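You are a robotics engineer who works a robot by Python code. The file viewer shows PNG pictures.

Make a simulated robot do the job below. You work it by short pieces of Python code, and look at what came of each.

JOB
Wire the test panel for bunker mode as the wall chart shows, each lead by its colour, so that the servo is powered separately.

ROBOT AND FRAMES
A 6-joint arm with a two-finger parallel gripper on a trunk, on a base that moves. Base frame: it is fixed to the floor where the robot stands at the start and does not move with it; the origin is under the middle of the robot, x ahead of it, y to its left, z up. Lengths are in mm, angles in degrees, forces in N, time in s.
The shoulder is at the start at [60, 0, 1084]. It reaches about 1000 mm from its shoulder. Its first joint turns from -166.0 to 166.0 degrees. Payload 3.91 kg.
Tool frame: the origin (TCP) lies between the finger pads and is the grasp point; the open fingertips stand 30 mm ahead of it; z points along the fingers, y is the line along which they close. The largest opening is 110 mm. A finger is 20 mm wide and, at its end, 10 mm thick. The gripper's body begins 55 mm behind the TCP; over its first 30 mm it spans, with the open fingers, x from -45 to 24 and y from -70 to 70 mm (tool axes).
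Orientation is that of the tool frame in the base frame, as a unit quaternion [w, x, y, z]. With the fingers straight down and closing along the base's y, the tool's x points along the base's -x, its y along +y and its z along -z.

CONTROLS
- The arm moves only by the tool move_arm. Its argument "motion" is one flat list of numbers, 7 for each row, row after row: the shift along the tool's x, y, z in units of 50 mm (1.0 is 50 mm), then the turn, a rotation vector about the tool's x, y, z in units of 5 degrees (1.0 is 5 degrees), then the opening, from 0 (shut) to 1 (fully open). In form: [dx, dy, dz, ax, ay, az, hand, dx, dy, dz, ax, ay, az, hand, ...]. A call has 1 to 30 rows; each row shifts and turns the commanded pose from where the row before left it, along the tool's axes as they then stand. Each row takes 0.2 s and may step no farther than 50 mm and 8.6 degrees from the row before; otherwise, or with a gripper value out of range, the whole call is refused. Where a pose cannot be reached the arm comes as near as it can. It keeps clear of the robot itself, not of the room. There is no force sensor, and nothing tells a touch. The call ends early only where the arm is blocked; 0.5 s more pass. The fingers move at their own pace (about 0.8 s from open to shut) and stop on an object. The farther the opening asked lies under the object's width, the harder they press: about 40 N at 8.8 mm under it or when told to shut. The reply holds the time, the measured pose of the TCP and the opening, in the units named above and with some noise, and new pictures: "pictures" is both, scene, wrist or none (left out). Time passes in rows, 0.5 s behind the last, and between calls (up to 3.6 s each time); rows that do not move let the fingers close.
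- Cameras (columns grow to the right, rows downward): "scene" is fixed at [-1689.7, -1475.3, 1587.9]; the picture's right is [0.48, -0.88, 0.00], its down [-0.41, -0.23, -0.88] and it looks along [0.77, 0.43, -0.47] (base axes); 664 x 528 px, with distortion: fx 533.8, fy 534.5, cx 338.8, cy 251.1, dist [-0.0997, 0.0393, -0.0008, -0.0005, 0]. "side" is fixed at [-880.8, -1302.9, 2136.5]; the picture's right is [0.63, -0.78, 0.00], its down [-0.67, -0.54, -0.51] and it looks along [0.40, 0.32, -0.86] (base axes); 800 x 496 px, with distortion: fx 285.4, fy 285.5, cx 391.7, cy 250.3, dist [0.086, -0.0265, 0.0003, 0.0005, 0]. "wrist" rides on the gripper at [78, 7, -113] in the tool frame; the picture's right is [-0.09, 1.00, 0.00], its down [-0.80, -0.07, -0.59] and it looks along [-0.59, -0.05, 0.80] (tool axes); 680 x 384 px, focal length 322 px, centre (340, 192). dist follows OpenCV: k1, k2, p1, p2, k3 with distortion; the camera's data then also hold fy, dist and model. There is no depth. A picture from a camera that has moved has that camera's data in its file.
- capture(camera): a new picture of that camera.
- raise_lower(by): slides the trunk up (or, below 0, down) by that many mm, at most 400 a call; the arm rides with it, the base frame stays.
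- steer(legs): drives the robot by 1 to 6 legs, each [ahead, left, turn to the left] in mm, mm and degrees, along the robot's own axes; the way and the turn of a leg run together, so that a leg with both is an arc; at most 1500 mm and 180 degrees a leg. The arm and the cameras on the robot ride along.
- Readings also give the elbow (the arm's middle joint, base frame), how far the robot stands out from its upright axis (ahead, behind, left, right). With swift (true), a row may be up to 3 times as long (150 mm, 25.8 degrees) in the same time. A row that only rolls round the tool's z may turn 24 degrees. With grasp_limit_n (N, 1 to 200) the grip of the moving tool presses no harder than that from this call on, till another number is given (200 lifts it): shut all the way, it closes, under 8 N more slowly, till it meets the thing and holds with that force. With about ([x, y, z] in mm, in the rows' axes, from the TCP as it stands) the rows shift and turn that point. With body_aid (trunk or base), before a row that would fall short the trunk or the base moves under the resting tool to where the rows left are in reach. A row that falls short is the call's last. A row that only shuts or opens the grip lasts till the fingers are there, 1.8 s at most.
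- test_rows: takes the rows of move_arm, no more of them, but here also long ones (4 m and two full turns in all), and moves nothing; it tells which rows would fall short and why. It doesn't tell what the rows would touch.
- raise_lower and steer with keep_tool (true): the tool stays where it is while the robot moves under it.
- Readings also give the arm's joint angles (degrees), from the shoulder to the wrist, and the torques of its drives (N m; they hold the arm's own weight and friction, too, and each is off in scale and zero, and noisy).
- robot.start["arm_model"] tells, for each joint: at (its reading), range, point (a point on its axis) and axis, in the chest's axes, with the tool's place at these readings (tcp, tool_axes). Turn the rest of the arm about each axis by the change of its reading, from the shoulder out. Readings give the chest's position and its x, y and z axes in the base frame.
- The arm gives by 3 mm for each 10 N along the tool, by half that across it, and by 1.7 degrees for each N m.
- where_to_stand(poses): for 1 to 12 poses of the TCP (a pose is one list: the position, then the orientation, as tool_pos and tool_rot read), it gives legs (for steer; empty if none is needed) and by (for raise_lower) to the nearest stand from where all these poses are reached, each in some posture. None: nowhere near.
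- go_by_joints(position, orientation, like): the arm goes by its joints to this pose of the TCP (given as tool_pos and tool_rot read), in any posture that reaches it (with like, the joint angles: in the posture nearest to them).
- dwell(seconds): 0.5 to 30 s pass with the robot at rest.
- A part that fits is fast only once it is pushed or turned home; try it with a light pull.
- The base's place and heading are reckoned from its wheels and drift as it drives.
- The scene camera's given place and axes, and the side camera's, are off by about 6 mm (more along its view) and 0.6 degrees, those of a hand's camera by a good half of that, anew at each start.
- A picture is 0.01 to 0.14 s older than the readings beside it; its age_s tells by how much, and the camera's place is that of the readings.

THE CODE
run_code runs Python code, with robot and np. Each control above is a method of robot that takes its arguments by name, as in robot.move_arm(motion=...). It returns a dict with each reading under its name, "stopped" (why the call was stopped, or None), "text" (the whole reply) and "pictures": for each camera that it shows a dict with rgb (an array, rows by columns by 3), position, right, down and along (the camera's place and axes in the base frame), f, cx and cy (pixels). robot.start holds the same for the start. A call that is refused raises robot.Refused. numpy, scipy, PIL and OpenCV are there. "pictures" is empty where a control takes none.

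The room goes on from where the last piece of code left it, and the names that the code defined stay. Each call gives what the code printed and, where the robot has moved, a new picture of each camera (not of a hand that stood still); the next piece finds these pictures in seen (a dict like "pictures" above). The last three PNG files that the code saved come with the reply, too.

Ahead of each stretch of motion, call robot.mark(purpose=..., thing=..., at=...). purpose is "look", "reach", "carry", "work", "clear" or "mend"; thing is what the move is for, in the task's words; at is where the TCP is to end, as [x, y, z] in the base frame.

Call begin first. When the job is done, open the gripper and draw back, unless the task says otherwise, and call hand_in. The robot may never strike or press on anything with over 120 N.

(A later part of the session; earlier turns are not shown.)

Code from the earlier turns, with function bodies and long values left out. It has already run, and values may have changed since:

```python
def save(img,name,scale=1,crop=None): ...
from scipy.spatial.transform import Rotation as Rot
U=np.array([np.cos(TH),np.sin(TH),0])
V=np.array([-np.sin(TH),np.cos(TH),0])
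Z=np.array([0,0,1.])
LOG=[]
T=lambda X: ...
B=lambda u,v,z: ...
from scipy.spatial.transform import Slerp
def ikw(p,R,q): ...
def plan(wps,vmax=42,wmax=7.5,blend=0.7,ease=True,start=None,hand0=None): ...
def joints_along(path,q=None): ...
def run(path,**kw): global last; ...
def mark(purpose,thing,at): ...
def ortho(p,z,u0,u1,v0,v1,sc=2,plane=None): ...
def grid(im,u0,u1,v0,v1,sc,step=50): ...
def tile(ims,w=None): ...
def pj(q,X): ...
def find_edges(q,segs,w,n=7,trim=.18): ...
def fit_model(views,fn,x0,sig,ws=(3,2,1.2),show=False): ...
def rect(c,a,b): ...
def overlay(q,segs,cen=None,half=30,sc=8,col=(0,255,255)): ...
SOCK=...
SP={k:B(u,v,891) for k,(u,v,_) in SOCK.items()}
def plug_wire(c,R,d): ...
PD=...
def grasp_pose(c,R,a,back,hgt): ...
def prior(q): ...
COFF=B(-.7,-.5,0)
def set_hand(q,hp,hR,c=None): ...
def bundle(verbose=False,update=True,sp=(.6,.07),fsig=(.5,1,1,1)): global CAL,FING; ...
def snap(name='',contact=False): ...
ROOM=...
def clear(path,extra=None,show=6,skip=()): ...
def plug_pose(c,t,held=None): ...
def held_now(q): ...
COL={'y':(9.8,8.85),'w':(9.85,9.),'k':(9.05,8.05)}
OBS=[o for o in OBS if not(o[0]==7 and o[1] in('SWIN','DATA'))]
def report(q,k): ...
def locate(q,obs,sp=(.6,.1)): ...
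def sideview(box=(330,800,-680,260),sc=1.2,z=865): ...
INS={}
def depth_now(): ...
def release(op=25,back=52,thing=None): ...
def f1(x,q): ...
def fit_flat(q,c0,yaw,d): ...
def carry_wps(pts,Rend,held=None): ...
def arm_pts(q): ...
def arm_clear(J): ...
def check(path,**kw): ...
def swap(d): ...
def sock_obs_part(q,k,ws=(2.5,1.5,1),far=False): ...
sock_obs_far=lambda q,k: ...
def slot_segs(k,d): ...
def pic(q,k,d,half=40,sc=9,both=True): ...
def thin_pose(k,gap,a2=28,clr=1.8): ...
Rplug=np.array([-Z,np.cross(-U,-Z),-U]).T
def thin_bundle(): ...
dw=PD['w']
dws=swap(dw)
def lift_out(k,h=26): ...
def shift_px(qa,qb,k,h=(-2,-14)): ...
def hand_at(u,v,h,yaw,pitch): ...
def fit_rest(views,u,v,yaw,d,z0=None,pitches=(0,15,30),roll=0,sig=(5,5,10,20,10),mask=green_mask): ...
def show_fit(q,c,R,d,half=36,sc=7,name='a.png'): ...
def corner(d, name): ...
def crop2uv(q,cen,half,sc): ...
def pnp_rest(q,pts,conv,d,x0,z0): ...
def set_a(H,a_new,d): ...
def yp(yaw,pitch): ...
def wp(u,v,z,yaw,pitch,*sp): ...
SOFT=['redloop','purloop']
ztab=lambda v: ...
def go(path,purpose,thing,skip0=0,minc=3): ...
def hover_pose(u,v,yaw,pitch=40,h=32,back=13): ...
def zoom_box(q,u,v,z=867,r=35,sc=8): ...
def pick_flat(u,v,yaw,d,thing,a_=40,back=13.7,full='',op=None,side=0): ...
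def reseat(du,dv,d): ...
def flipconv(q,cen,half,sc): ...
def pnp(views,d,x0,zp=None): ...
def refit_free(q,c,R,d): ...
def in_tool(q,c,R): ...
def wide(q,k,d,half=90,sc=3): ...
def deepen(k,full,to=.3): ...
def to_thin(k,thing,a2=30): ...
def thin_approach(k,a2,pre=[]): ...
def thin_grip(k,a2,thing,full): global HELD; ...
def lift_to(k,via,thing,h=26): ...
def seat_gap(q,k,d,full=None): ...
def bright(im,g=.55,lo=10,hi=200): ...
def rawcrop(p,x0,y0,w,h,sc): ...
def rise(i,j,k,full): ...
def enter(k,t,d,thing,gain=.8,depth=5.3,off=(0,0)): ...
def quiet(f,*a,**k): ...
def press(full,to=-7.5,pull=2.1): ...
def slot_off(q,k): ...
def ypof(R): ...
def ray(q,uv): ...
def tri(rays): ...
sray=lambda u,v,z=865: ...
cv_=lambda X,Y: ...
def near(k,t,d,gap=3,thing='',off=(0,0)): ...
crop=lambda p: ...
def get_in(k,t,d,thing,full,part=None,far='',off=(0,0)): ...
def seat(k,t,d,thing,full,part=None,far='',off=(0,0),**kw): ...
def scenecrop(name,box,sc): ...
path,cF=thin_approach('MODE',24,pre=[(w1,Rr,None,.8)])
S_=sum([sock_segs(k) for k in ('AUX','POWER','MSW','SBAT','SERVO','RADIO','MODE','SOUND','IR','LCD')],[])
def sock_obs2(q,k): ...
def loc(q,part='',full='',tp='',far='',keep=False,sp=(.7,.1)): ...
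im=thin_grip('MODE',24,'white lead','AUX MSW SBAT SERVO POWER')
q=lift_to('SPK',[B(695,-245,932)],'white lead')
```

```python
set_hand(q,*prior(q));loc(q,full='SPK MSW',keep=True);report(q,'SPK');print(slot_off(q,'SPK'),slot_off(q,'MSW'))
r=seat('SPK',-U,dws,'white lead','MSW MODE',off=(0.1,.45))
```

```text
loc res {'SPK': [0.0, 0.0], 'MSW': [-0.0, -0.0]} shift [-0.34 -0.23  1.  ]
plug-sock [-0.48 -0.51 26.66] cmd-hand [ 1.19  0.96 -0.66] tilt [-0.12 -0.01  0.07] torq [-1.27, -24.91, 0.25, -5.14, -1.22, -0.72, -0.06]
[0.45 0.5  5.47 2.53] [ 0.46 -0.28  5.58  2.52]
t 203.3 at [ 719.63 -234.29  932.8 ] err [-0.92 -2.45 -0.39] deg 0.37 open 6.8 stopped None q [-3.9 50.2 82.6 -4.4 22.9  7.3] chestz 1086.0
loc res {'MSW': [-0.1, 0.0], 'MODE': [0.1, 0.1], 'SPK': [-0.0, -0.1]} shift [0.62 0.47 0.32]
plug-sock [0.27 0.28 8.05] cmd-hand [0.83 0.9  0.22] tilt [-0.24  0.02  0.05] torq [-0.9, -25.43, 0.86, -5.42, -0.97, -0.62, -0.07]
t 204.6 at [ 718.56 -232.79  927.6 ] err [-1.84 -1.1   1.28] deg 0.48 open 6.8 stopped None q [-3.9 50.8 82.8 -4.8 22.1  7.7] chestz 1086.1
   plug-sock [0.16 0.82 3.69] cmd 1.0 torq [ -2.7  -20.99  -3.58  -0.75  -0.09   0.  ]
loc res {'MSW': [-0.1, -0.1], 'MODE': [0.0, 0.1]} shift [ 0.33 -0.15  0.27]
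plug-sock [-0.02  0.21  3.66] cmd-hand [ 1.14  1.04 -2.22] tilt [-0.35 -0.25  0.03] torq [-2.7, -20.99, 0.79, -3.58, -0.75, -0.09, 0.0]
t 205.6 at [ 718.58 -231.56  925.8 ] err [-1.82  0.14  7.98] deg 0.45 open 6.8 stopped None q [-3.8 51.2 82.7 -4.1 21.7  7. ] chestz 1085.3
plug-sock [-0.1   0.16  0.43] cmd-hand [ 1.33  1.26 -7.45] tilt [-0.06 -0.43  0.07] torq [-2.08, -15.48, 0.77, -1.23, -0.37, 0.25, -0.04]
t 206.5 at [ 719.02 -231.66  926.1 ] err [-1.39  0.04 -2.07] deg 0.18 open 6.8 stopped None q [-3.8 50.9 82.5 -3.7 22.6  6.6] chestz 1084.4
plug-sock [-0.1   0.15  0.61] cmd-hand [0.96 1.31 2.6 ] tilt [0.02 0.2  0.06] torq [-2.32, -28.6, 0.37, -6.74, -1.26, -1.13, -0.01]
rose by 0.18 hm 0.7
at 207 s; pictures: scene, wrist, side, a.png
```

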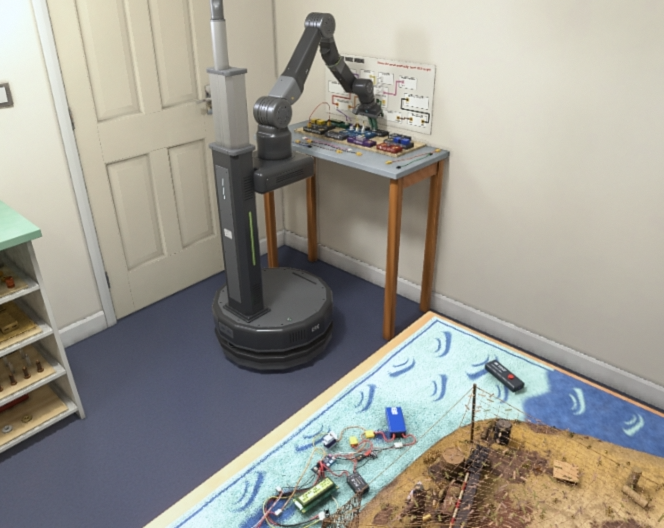

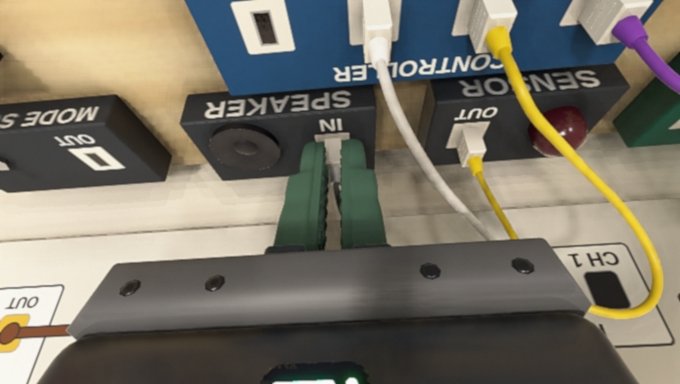

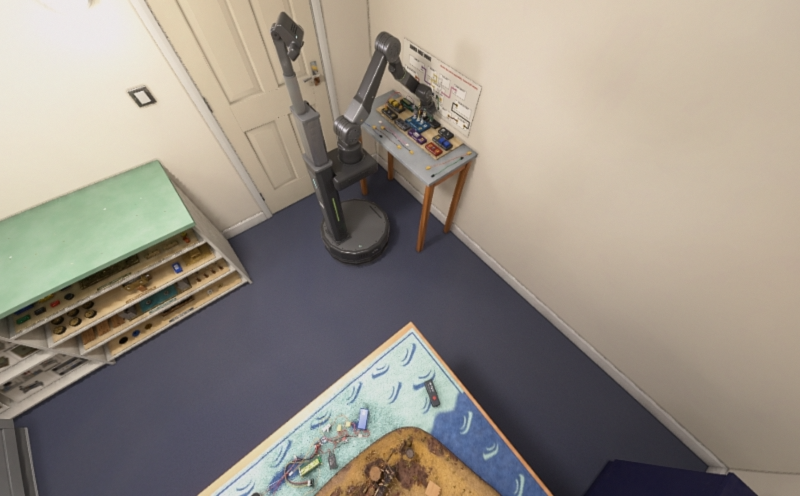

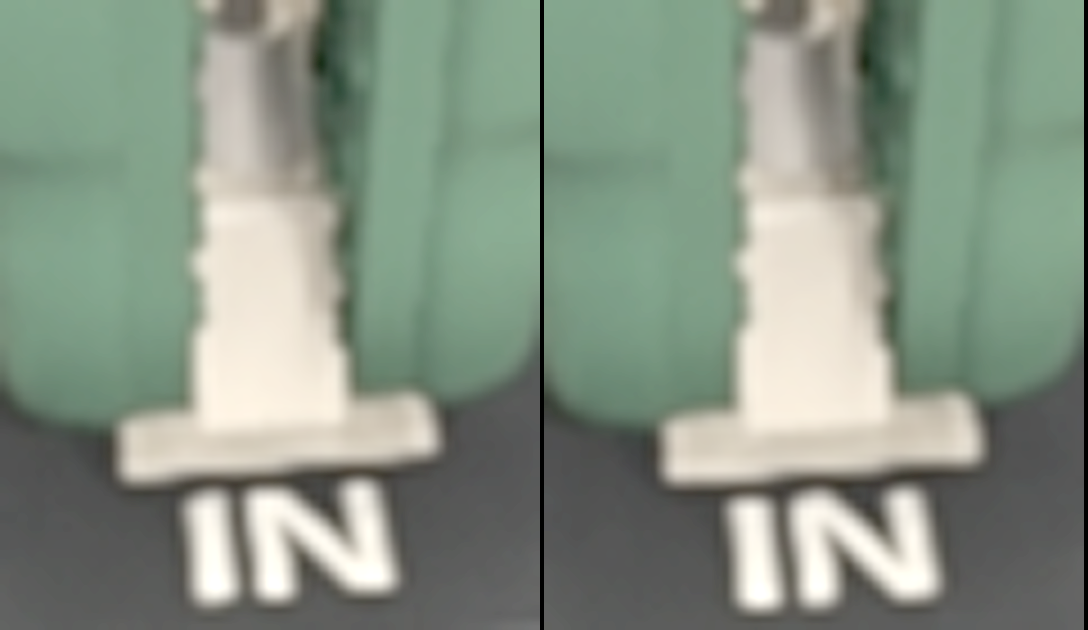

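```python
def fakeheld(d,a,back):
    Rp=np.eye(3);pg,Rg=grasp_pose(np.zeros(3),Rp,a,back,-d['Tk']/2+.7);return Rg.T@(-pg),Rg.T@Rp
qq=np.array([12,56,65,43,75,-120.])
for k in 'MODE SWOUT POWER RADIO CH2 SERVO SIG SPOW ROUT SBAT RIN'.split():
    d=PD[SOCK[k][2]]
    for a_ in (40,32):
        H=fakeheld(d,a_,20*np.sin(np.radians(a_))+1.5);p_,R_=plug_pose(SP[k],-V,H)
        print(k,a_,np.round(ikw(p_,R_,qq)[0] if isinstance(ikw(p_,R_,qq),tuple) else ikw(p_,R_,qq)),clear([(p_,R_,.13)],show=4))
for i in(3,20,77): print(LOG[i]['name'],LOG[i]['q'])
p=LOG[77];save(tile([grid(ortho(p,z,600,700,-520,-360,sc=4),600,700,-520,-360,4,10) for z in(891.8,912)]),'a.png')
```

```text
MODE 40 [  15.   59.   64.   40.   74. -122.] [(1.3, 'finger', 'ctrl', 0), (17.0, 'finger', 'yelloop', 0), (22.3, 'finger', 'board', 0), (23.6, 'finger', 'spk', 0)]
MODE 32 [  12.   56.   66.   34.   69. -118.] [(1.3, 'finger', 'ctrl', 0), (17.0, 'finger', 'yelloop', 0), (22.3, 'finger', 'board', 0), (23.8, 'finger', 'spk', 0)]
SWOUT 40 [  -7.   48.   89.   53.   53. -120.] [(1.3, 'finger', 'swmod', 0), (10.6, 'finger', 'redloop', 0), (22.3, 'finger', 'board', 0), (23.6, 'back', 'yelloop', 0)]
SWOUT 32 [ -11.   46.   89.   44.   48. -111.] [(1.3, 'finger', 'swmod', 0), (10.6, 'finger', 'redloop', 0), (22.3, 'finger', 'board', 0), (24.5, 'back', 'yelloop', 0)]
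POWER 40 [   5.   53.   77.   46.   63. -121.] [(-15.9, 'body', 'yelloop', 0), (-12.1, 'back', 'yelloop', 0), (1.3, 'finger', 'ctrl', 0), (3.1, 'finger', 'yelloop', 0)]
POWER 32 [   2.   50.   79.   38.   58. -115.] [(-15.9, 'body', 'yelloop', 0), (-13.1, 'back', 'yelloop', 0), (0.6, 'body', 'purloop', 0), (1.3, 'finger', 'ctrl', 0)]
RADIO 40 [   9.   53.   76.   44.   66. -123.] [(-16.0, 'body', 'yelloop', 0), (1.3, 'finger', 'ctrl', 0), (3.0, 'finger', 'yelloop', 0), (5.1, 'back', 'yelloop', 0)]
RADIO 32 [   6.   51.   78.   37.   61. -117.] [(-16.0, 'body', 'yelloop', 0), (0.7, 'back', 'yelloop', 0), (1.3, 'finger', 'ctrl', 0), (3.0, 'finger', 'yelloop', 0)]
CH2 40 [   6.   48.   89.   48.   59. -127.] [(1.3, 'finger', 'recv', 0), (22.3, 'finger', 'board', 0), (25.2, 'finger', 'ctrl', 0), (28.2, 'cam', 'horn', 0)]
CH2 32 [   2.   46.   90.   41.   54. -120.] [(1.3, 'finger', 'recv', 0), (22.3, 'finger', 'board', 0), (25.2, 'finger', 'ctrl', 0), (29.3, 'back', 'yelloop', 0)]
SERVO 40 [  13.   54.   74.   42.   69. -125.] [(1.3, 'finger', 'ctrl', 0), (2.9, 'finger', 'yelloop', 0), (8.6, 'body', 'yelloop', 0), (17.8, 'finger', 'servo', 0)]
SERVO 32 [   9.   52.   76.   36.   63. -120.] [(-3.8, 'body', 'yelloop', 0), (1.3, 'finger', 'ctrl', 0), (2.9, 'finger', 'yelloop', 0), (17.8, 'finger', 'servo', 0)]
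SIG 40 [  18.   50.   83.   42.   67. -132.] [(0.1, 'finger', 'horn', 0), (1.3, 'finger', 'servo', 0), (22.3, 'finger', 'board', 0), (24.9, 'finger', 'ctrl', 0)]
SIG 32 [  14.   48.   86.   36.   61. -127.] [(0.8, 'finger', 'horn', 0), (1.3, 'finger', 'servo', 0), (22.3, 'finger', 'board', 0), (24.9, 'finger', 'ctrl', 0)]
SPOW 40 [  27.   54.   76.   36.   75. -135.] [(1.4, 'finger', 'servo', 0), (16.2, 'finger', 'horn', 0), (22.4, 'finger', 'board', 0), (33.5, 'finger', 'reg', 0)]
SPOW 32 [  24.   51.   79.   31.   68. -131.] [(1.4, 'finger', 'servo', 0), (16.2, 'finger', 'horn', 0), (22.4, 'finger', 'board', 0), (33.6, 'finger', 'table', 0)]
ROUT 40 [  33.   58.   66.   33.   82. -136.] [(1.1, 'finger', 'sink', 0), (1.2, 'finger', 'reg', 0), (22.2, 'finger', 'board', 0), (33.4, 'finger', 'table', 0)]
ROUT 32 [  31.   55.   70.   28.   75. -133.] [(1.2, 'finger', 'reg', 0), (2.2, 'finger', 'sink', 0), (22.2, 'finger', 'board', 0), (33.4, 'finger', 'table', 0)]
SBAT 40 [  27.   63.   53.   35.   85. -127.] [(0.3, 'finger', 'sbat', 0), (1.2, 'finger', 'sbatmod', 0), (22.2, 'finger', 'board', 0), (33.4, 'finger', 'table', 0)]
SBAT 32 [  24.   61.   57.   29.   78. -125.] [(1.2, 'finger', 'sbatmod', 0), (2.6, 'finger', 'sbat', 0), (22.2, 'finger', 'board', 0), (33.4, 'finger', 'table', 0)]
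RIN 40 [  38.   62.   57.   30.   88. -137.] [(1.1, 'finger', 'sink', 0), (1.3, 'finger', 'reg', 0), (22.3, 'finger', 'board', 0), (33.5, 'finger', 'table', 0)]
RIN 32 [  36.   59.   62.   26.   81. -135.] [(1.1, 'finger', 'sink', 0), (1.3, 'finger', 'reg', 0), (22.3, 'finger', 'board', 0), (33.5, 'finger', 'table', 0)]
H red n [-39.2  63.3  60.   29.1  98.2  32.3]
pur n hover [-44.1  64.6  57.6  32.3  97.   36.4]
white R hover [ 12.4  50.  115.2 -89.1  46.4 -20. ]
at 207 s; pictures: a.png
```

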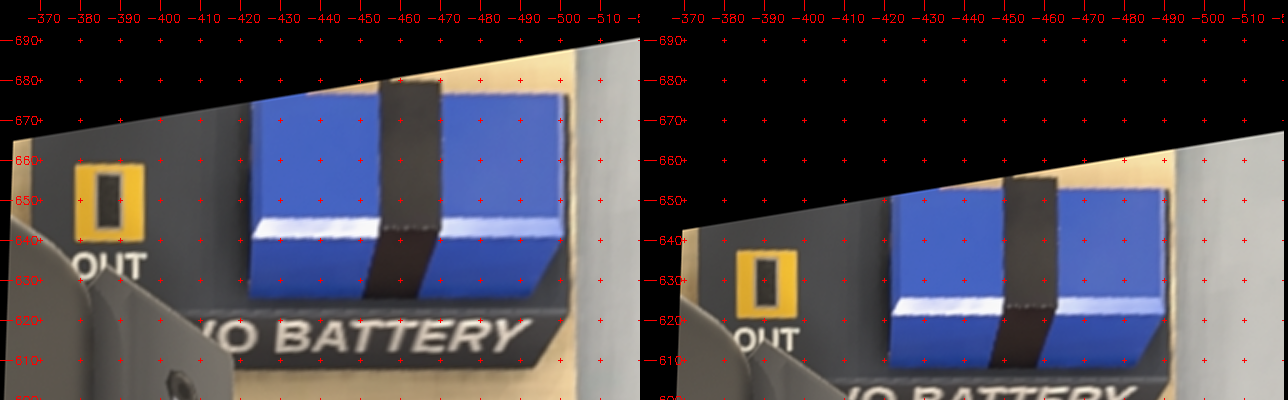

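```python
ROOM['sbat']=(626,674,-494,-421,800,912)
p=LOG[92];print(p['name'])
save(grid(ortho(p,867,380,530,-400,20,sc=4),380,530,-400,20,4,20),'a.png')
cP,RP=fit_flat(p,B(470,-302,ztab(-300)+4),-90,dw)
a0=INS['pc']+INS['home']*Z;Rr=INS['Rc'];w1=a0-55*Rr[:,2]
ph,Rh=hover_pose(*T(cP)[:2],-92,40)
sl=Slerp([0,1],Rot.from_matrix([Rr,Rh]))
path=plan([(w1,Rr,None,.8),(B(685,-285,1020),sl(.05).as_matrix(),None),(B(560,-310,1010),sl(.45).as_matrix(),None),(ph+B(0,5,40),sl(.95).as_matrix(),24/110),(ph,Rh,None,.6)],start=(a0,Rr),hand0=17/110,wmax=8)
check(path,skip=SOFT);print(joints_along(path).round())
```

```text
white L hover
flat [ 470.76 -302.32  -91.12] 0.14
19 rows; nan 0 end q [-18.  50. 117. -61.  55. -15.] margin [146.  68.  35. 103.  58. 152.] forearm: wall 95, above 1015 -30
  clear [(12.9, 'finger', 'spk', 0), (28.6, 'body', 'recv', 18), (28.9, 'finger', 'ctrl', 0), (31.4, 'finger', 'table', 18)]
[[ -4.  49.  83.  -4.  24.   7.]
 [ -4.  45.  85.  -3.  26.   6.]
 [ -2.  42.  85.  -2.  30.   1.]
 [  0.  40.  84.  -2.  35.  -4.]
 [  1.  39.  85.  -4.  39.  -8.]
 [  1.  38.  88.  -8.  41. -12.]
 [  0.  37.  90. -12.  43. -14.]
 [ -1.  36.  93. -16.  45. -17.]
 [ -1.  35.  96. -21.  47. -19.]
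 [ -3.  35.  99. -25.  48. -20.]
 [ -5.  35. 102. -30.  49. -20.]
 [ -7.  36. 104. -35.  51. -20.]
 [ -9.  37. 107. -39.  52. -20.]
 [-12.  38. 109. -43.  53. -20.]
 [-14.  40. 112. -47.  55. -20.]
 [-16.  42. 114. -51.  56. -20.]
 [-18.  44. 116. -55.  57. -19.]
 [-18.  48. 117. -59.  56. -16.]
 [-18.  50. 117. -61.  55. -15.]]
at 207 s; pictures: a.png
```

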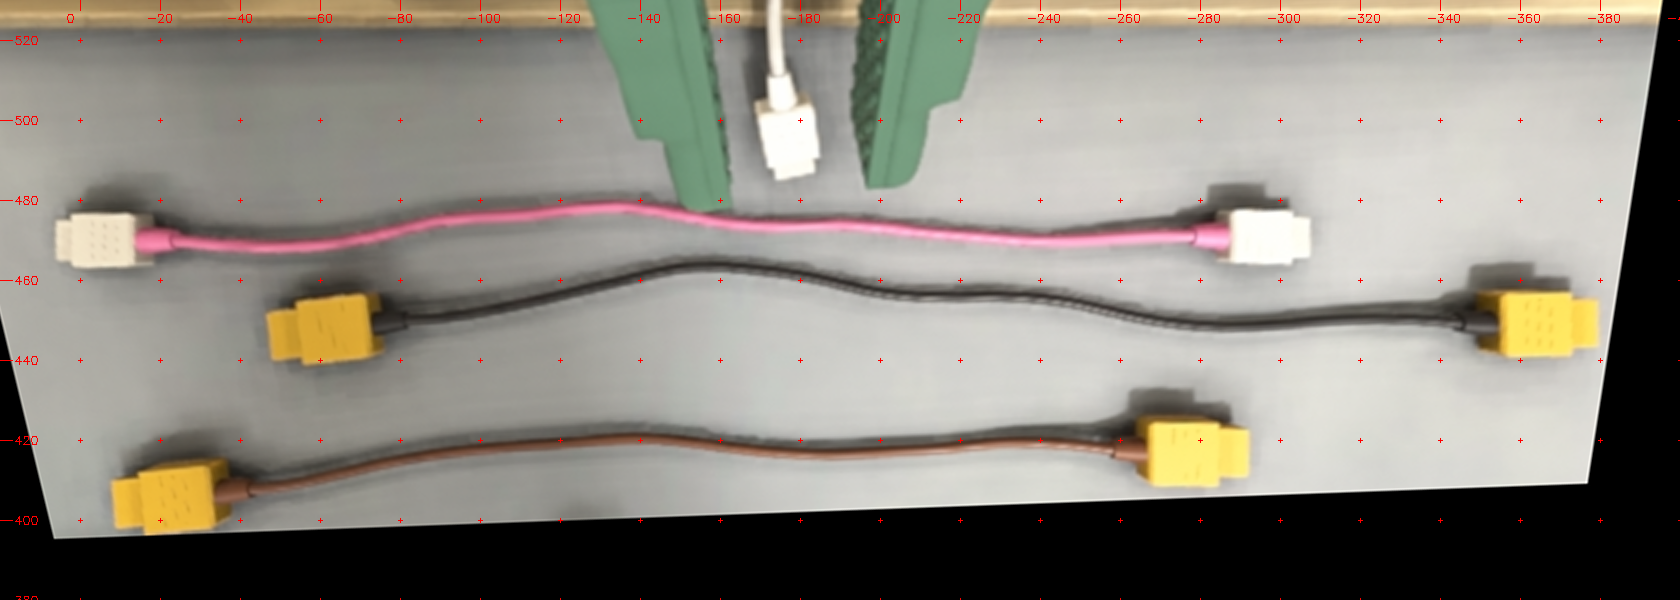

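```python
w1,Rr=release(op=17,back=55)
ph,Rh=hover_pose(*T(cP)[:2],-91,40)
path=plan([(w1,Rr,None,.8),(B(685,-285,1020),sl(.05).as_matrix(),None),(B(560,-310,1010),sl(.45).as_matrix(),None),(ph+B(0,5,40),sl(.95).as_matrix(),22/110),(ph,Rh,None,.6)],wmax=8)
ok,cl=check(path,skip=SOFT);assert ok and cl>5
mark('clear','white lead',path[3][0]);run(path[:4]);mark('reach','pink lead',ph);run(path[4:])
q=snap('pink R hover');save(zoom_box(q,470,-295),'a.png');save(tile([scenecrop('scene',(300,70,420,170),8),scenecrop('side',(370,80,470,180),8)]),'b.png')
```

```text
t 207.3 at [ 719.22 -232.54  925.4 ] err [-1.19 -0.84 -0.67] deg 0.29 open 16.8 stopped None q [-3.8 50.9 82.4 -3.  22.4  6.1] chestz 1084.7
19 rows; nan 0 end q [-18.  50. 117. -63.  55. -15.] margin [146.  68.  35. 101.  59. 152.] forearm: wall 95, above 1015 -30
  clear [(12.9, 'finger', 'spk', 0), (28.3, 'body', 'recv', 18), (28.9, 'finger', 'ctrl', 0), (31.4, 'finger', 'table', 18)]
t 209.0 at [ 678.24 -279.24 1015.1 ] err [-2.97 -1.22  2.24] deg 0.30 open 16.8 stopped None q [ 0.7 39.6 84.5 -1.3 35.  -5.2] chestz 1087.1
t 212.6 at [ 469.52 -274.42  915.8 ] err [-2.46 -2.16 -2.34] deg 0.26 open 21.8 stopped None q [-17.4  50.  118.  -63.6  54.6 -13.7] chestz 1087.1
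at 213 s; pictures: scene, wrist, side, a.png, b.png
```

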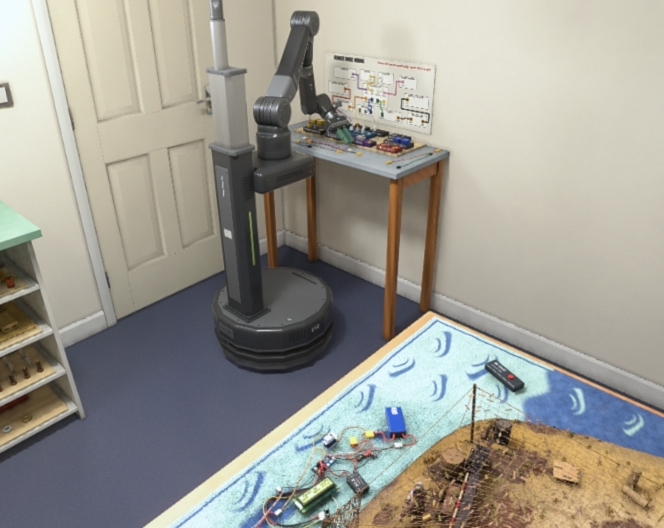

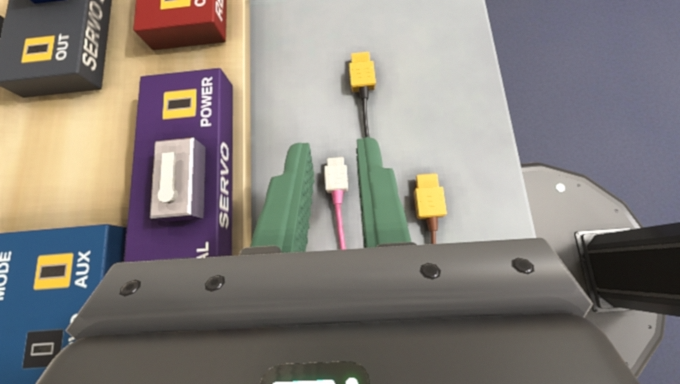

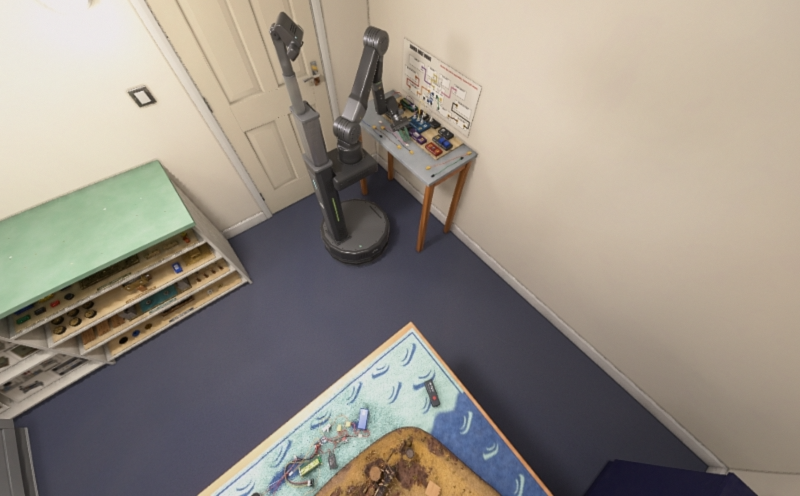

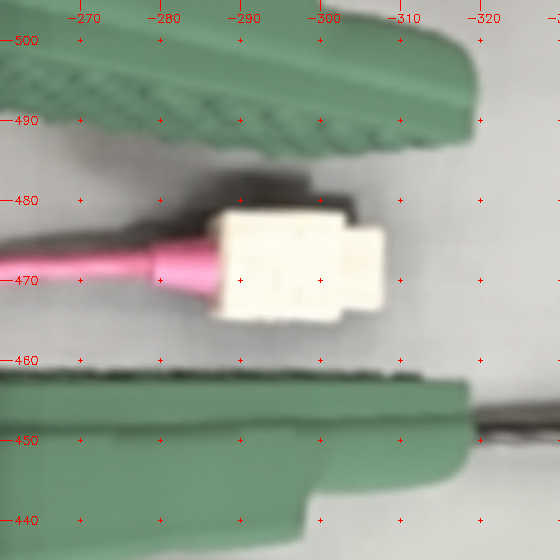

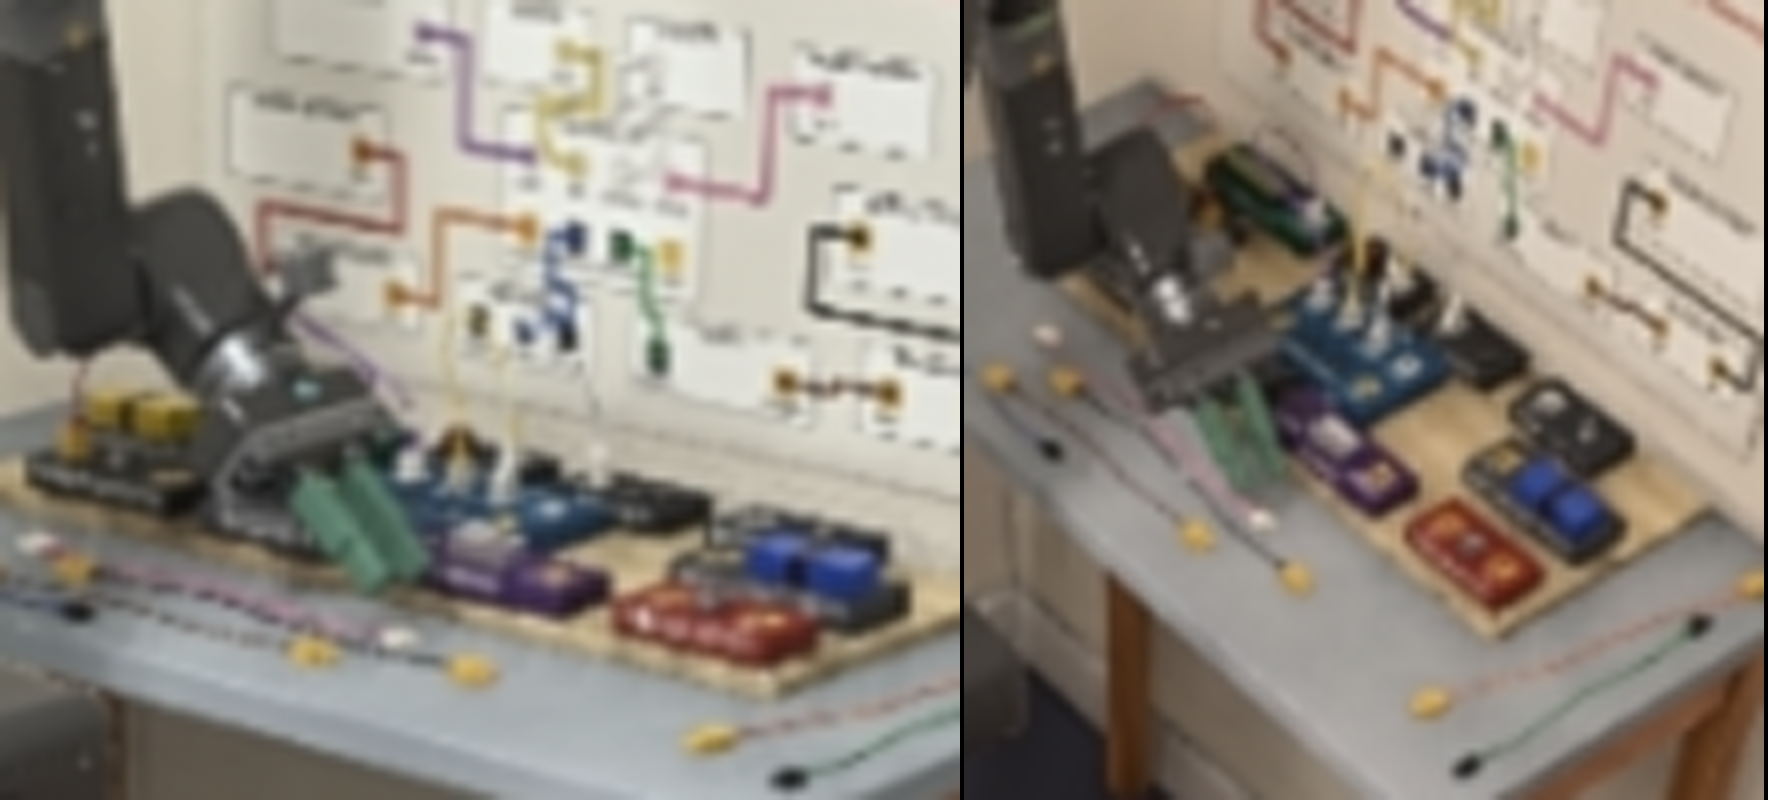

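```python
loc(q,full='SPOW AUX SBAT SERVO',keep=True);qPR=q
HELD=pick_flat(*T(cP)[:2],-91,dw,'pink lead',a_=39,back=12.4,full='SPOW AUX',op=20,side=.4)
save(tile([grid(ortho(qPR,z,525,600,-365,-250,sc=6),525,600,-365,-250,6,10) for z in(891.8,905)]),'b.png')
```

```text
loc res {'SPOW': [0.3, -0.0], 'AUX': [-0.1, 0.0], 'SBAT': [-0.1, 0.1], 'SERVO': [0.1, -0.1]} shift [-0.76 -0.11 -0.24]
flat [ 470.95 -302.32  -91.07] 0.22
  clear [(0.1, 'finger', 'table', 0), (2.1, 'body', 'recv', 0), (10.7, 'back', 'recv', 0)]
t 213.9 at [ 472.33 -271.51  886.4 ] err [-1.    0.39 -0.7 ] deg 0.19 open 20.2 stopped None q [-17.4  55.2 117.  -66.4  53.8  -8.9] chestz 1086.0
loc res {'SPOW': [0.0, 0.0], 'AUX': [0.0, 0.0]} shift [-0.46  0.22 -0.38]
flat [ 471.   -302.67  -90.9 ] 0.30
apex height 0.5 clear 1.5 side 0.4
t 215.0 at [ 471.85 -272.55  885.8 ] err [-1.46  1.06 -1.3 ] deg 0.10 open 11.7 stopped None q [-17.2  55.3 116.9 -66.6  53.8  -9. ] chestz 1086.0
nose [ 0.52 -0.29 10.27] e 0.11 rear [-0.53]
held [ 0.83  0.19 37.86] a=39.0 finger clearance 0.3
at 215 s; pictures: scene, wrist, side, a.png, b.png
```

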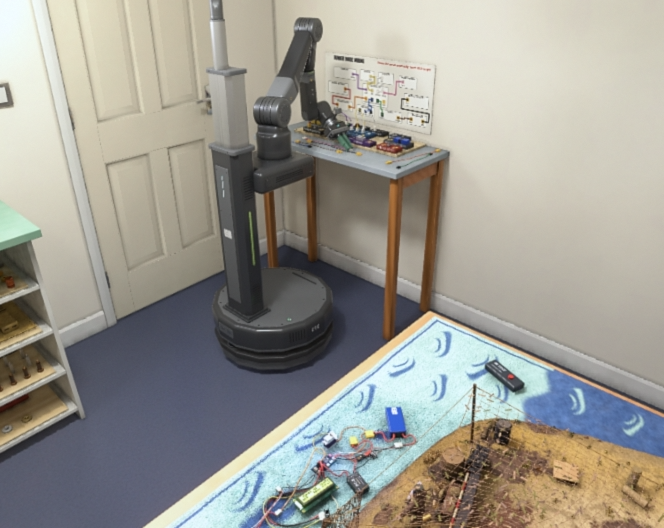

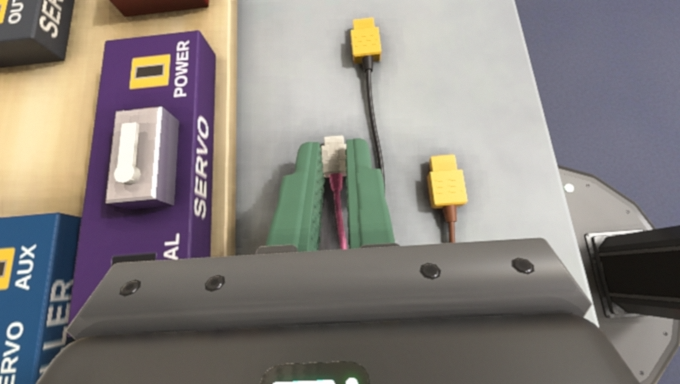

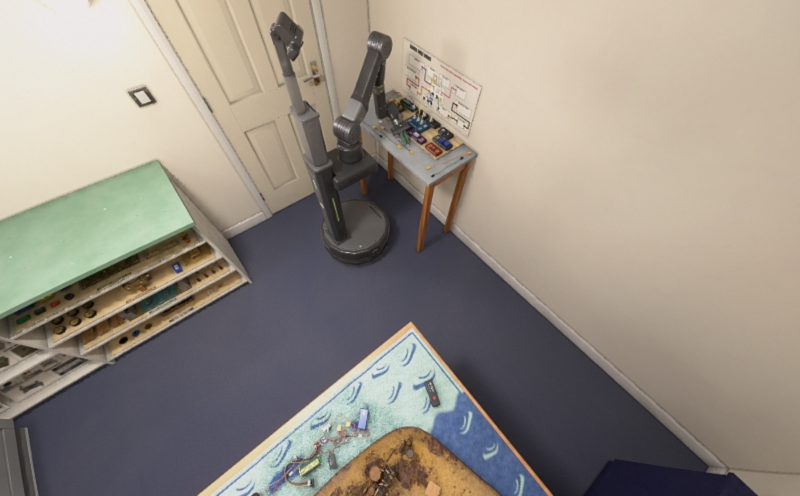

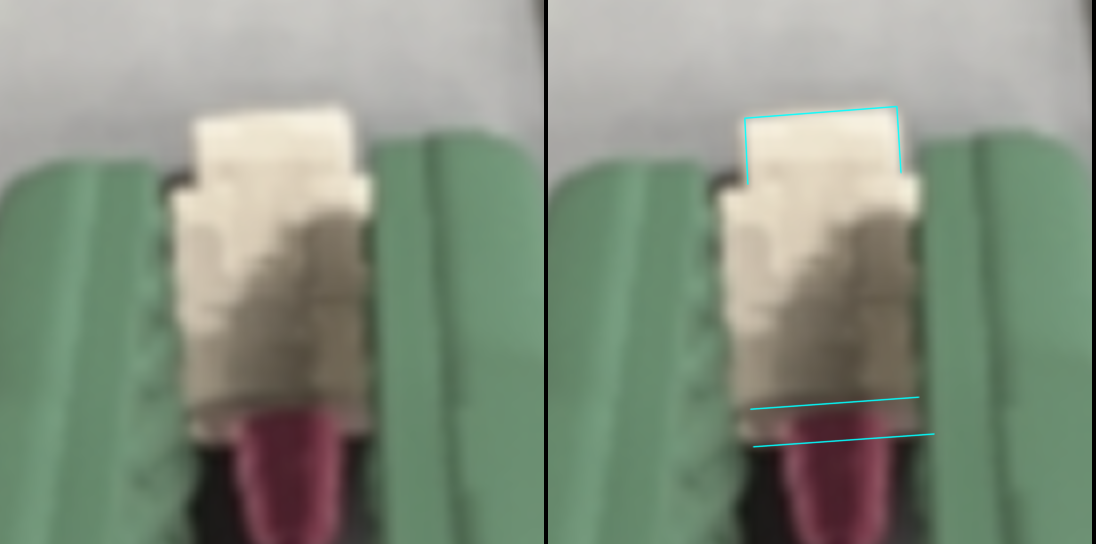

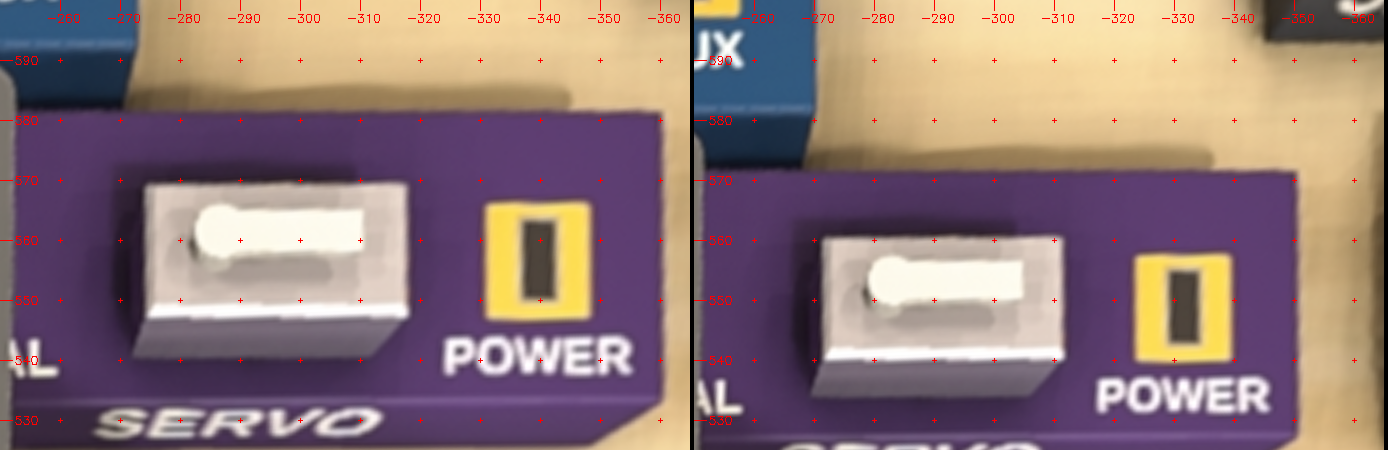

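```python
ROOM['svbody']=(540,561,-312,-271,800,905.5);ROOM['horn']=(545,556,-303,-277,800,911)
ROOM['yelloop']=(655,740,-185,-90,800,1010);ROOM['whiloop']=(655,740,-240,-150,800,1005);SOFT.append('whiloop')
a,R=plug_pose(SP['MODE']+26*Z,-V);c0=held_now(LOG[-1])[0]
wps=carry_wps([(c0+B(1,-6,20),0,.6),(B(485,-450,930),.08),(B(515,-595,955),.25),(B(615,-535,962),.52),(B(663,-400,952),.85),(B(663,-280,928),1)],R)+[(a-COFF,R,None,.5)]
path=plan(wps,vmax=44,wmax=7.8)
print(joints_along(path).round())
go(path,'carry','pink lead',2)
q=snap('MODE hover');loc(q,full='MODE AUX',keep=True);report(q,'MODE');print(slot_off(q,'MODE'));save(wide(q,'MODE',dw),'a.png');save(sideview(),'b.png')
```

```text
[[ -16.   54.  117.  -66.   54.  -11.]
 [ -11.   50.  118.  -69.   53.  -14.]
 [  -4.   47.  118.  -73.   50.  -19.]
 [   3.   45.  117.  -75.   47.  -25.]
 [  10.   43.  115.  -75.   44.  -33.]
 [  16.   42.  111.  -71.   40.  -44.]
 [  22.   42.  105.  -62.   37.  -59.]
 [  25.   42.   98.  -49.   37.  -76.]
 [  26.   44.   89.  -33.   42.  -92.]
 [  25.   46.   80.  -20.   49. -103.]
 [  25.   48.   71.   -9.   58. -110.]
 [  24.   50.   65.   -1.   65. -114.]
 [  24.   52.   61.    7.   70. -116.]
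 [  23.   53.   58.   14.   75. -118.]
 [  22.   55.   56.   21.   79. -118.]
 [  21.   56.   57.   27.   80. -119.]
 [  19.   56.   59.   32.   79. -119.]
 [  17.   56.   61.   37.   78. -120.]
 [  15.   56.   63.   38.   77. -120.]
 [  14.   56.   63.   39.   76. -120.]]
18 rows; nan 0 end q [  14.   56.   63.   39.   76. -120.] margin [138.  62.  34.  89.  35.  52.] forearm: wall 24, above 1015 -14
  clear [(23.8, 'body', 'horn', 0), (26.1, 'finger', 'ctrl', 17), (28.8, 'body', 'svbody', 0)]
  soft [(6.4, 'finger', 'whiloop', 17), (35.4, 'body', 'whiloop', 17), (61.4, 'finger', 'yelloop', 17)]
t 219.4 at [ 661.67 -273.34  945.9 ] err [-2.24 -0.34 -1.83] deg 0.31 open 11.7 stopped None q [  14.5   56.    64.2   38.9   75.2 -120.6] chestz 1085.0
loc res {'MODE': [-0.0, 0.0], 'AUX': [0.0, -0.0]} shift [-0.35 -0.2  -0.05]
plug-sock [-1.07 -0.02 24.77] cmd-hand [1.78 0.5  1.22] tilt [-0.03 -0.13  0.15] torq [-0.73, -27.49, 0.83, -6.36, -0.57, 0.24, -0.01]
[0.11 0.76 5.57 2.38]
at 223 s; pictures: scene, wrist, side, a.png, b.png
```

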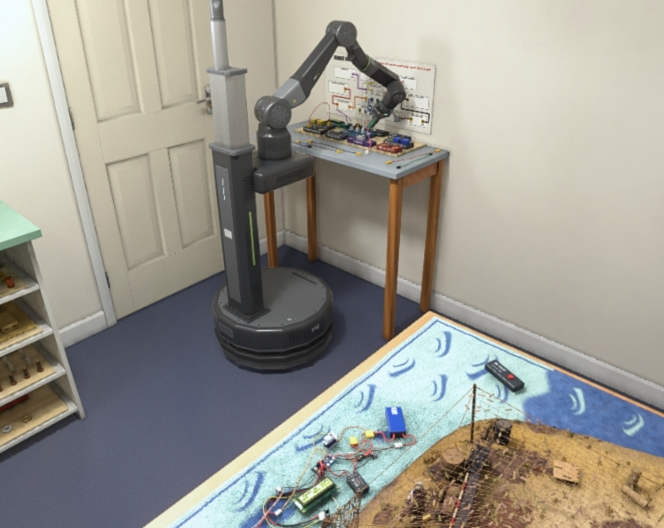

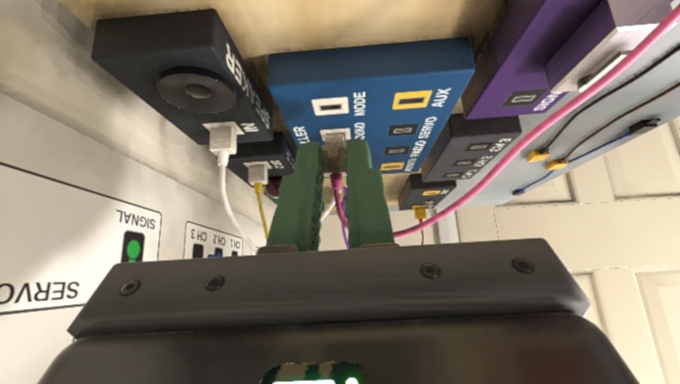

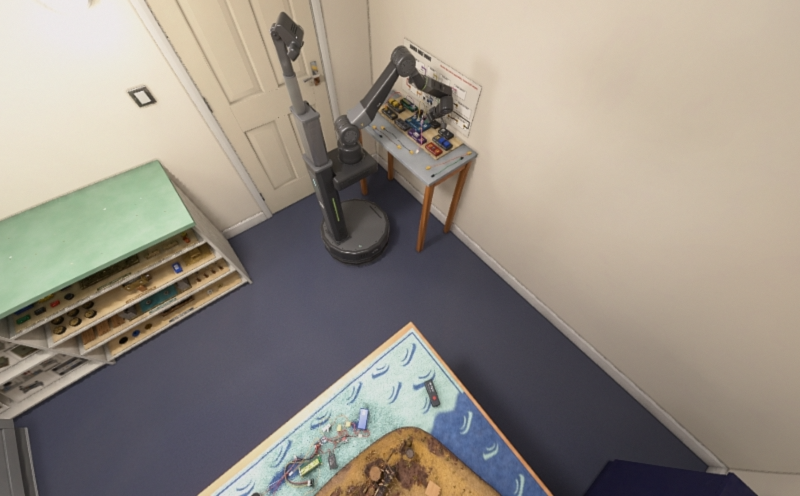

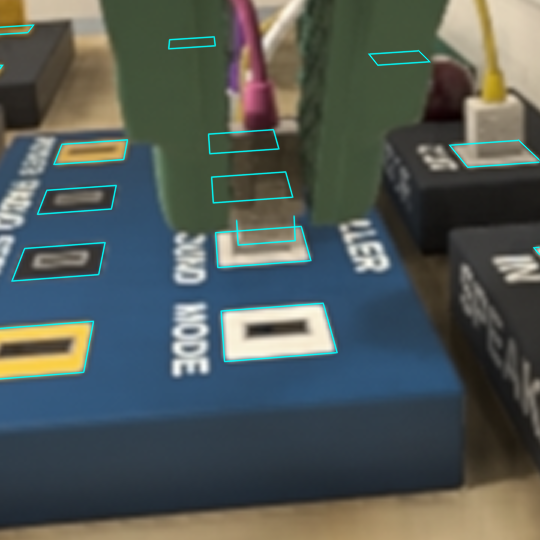

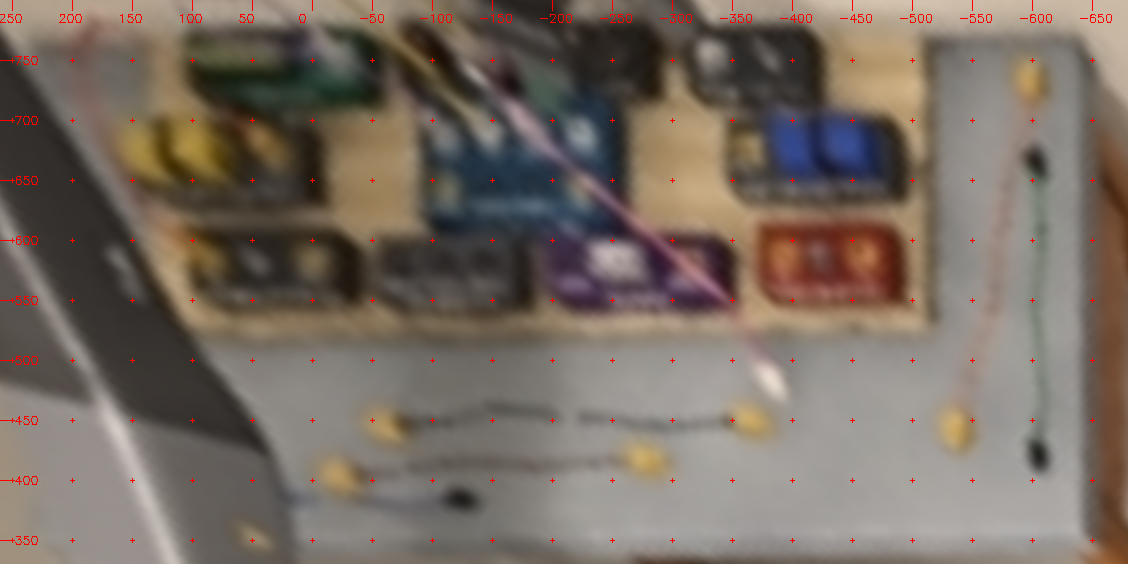

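```python
ok=get_in('MODE',-V,dw,'pink lead','AUX POWER',off=(0.1,.75))
if ok: deepen('MODE','AUX POWER',to=.1)
save(tile([scenecrop('scene',(320,80,420,170),9),scenecrop('side',(380,85,470,175),9)]),'b.png')
```

```text
t 223.9 at [ 662.54 -273.55  929.9 ] err [-2.18 -1.3  -1.32] deg 0.26 open 11.7 stopped None q [  14.5   57.6   64.2   39.4   73.8 -121.3] chestz 1085.0
loc res {'AUX': [-0.0, 0.1], 'POWER': [-0.1, -0.0], 'MODE': [0.1, -0.1]} shift [-0.31  0.3  -0.28]
plug-sock [0.31 0.84 8.51] cmd-hand [1.3  0.4  0.97] tilt [-0.06 -0.13 -0.09] torq [-1.25, -28.27, 0.95, -5.57, -0.55, 0.17, -0.04]
t 225.3 at [ 662.47 -272.34  926.3 ] err [-2.09 -0.02  2.82] deg 0.62 open 11.7 stopped None q [  14.6   58.    64.3   39.7   73.4 -121.8] chestz 1085.1
   plug-sock [-0.11  1.27  3.89] cmd 1.0 torq [ -0.17 -24.23  -3.63  -1.02   0.1   -0.09]
loc res {'AUX': [-0.0, -0.0], 'POWER': [0.1, 0.0]} shift [-0.21 -0.04  0.1 ]
plug-sock [-0.27  1.04  3.97] cmd-hand [ 1.92  0.24 -2.14] tilt [ 0.15 -0.42 -0.26] torq [-0.17, -24.23, 0.49, -3.63, -1.02, 0.1, -0.09]
t 226.4 at [ 662.69 -273.31  924.8 ] err [-1.86 -0.99  2.22] deg 0.36 open 11.7 stopped None q [  14.6   58.3   64.    39.7   73.7 -121.8] chestz 1085.1
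loc res {'AUX': [0.0, 0.1], 'POWER': [-0.0, -0.1]} shift [-0.42  0.3   0.82]
plug-sock [0.05 0.62 3.33] cmd-hand [ 1.43  0.71 -2.38] tilt [ 0.24 -0.26 -0.04] torq [-0.52, -24.04, 0.33, -4.26, -0.97, -0.53, -0.04]
at 226 s; pictures: scene, wrist, side, a.png, b.png
```

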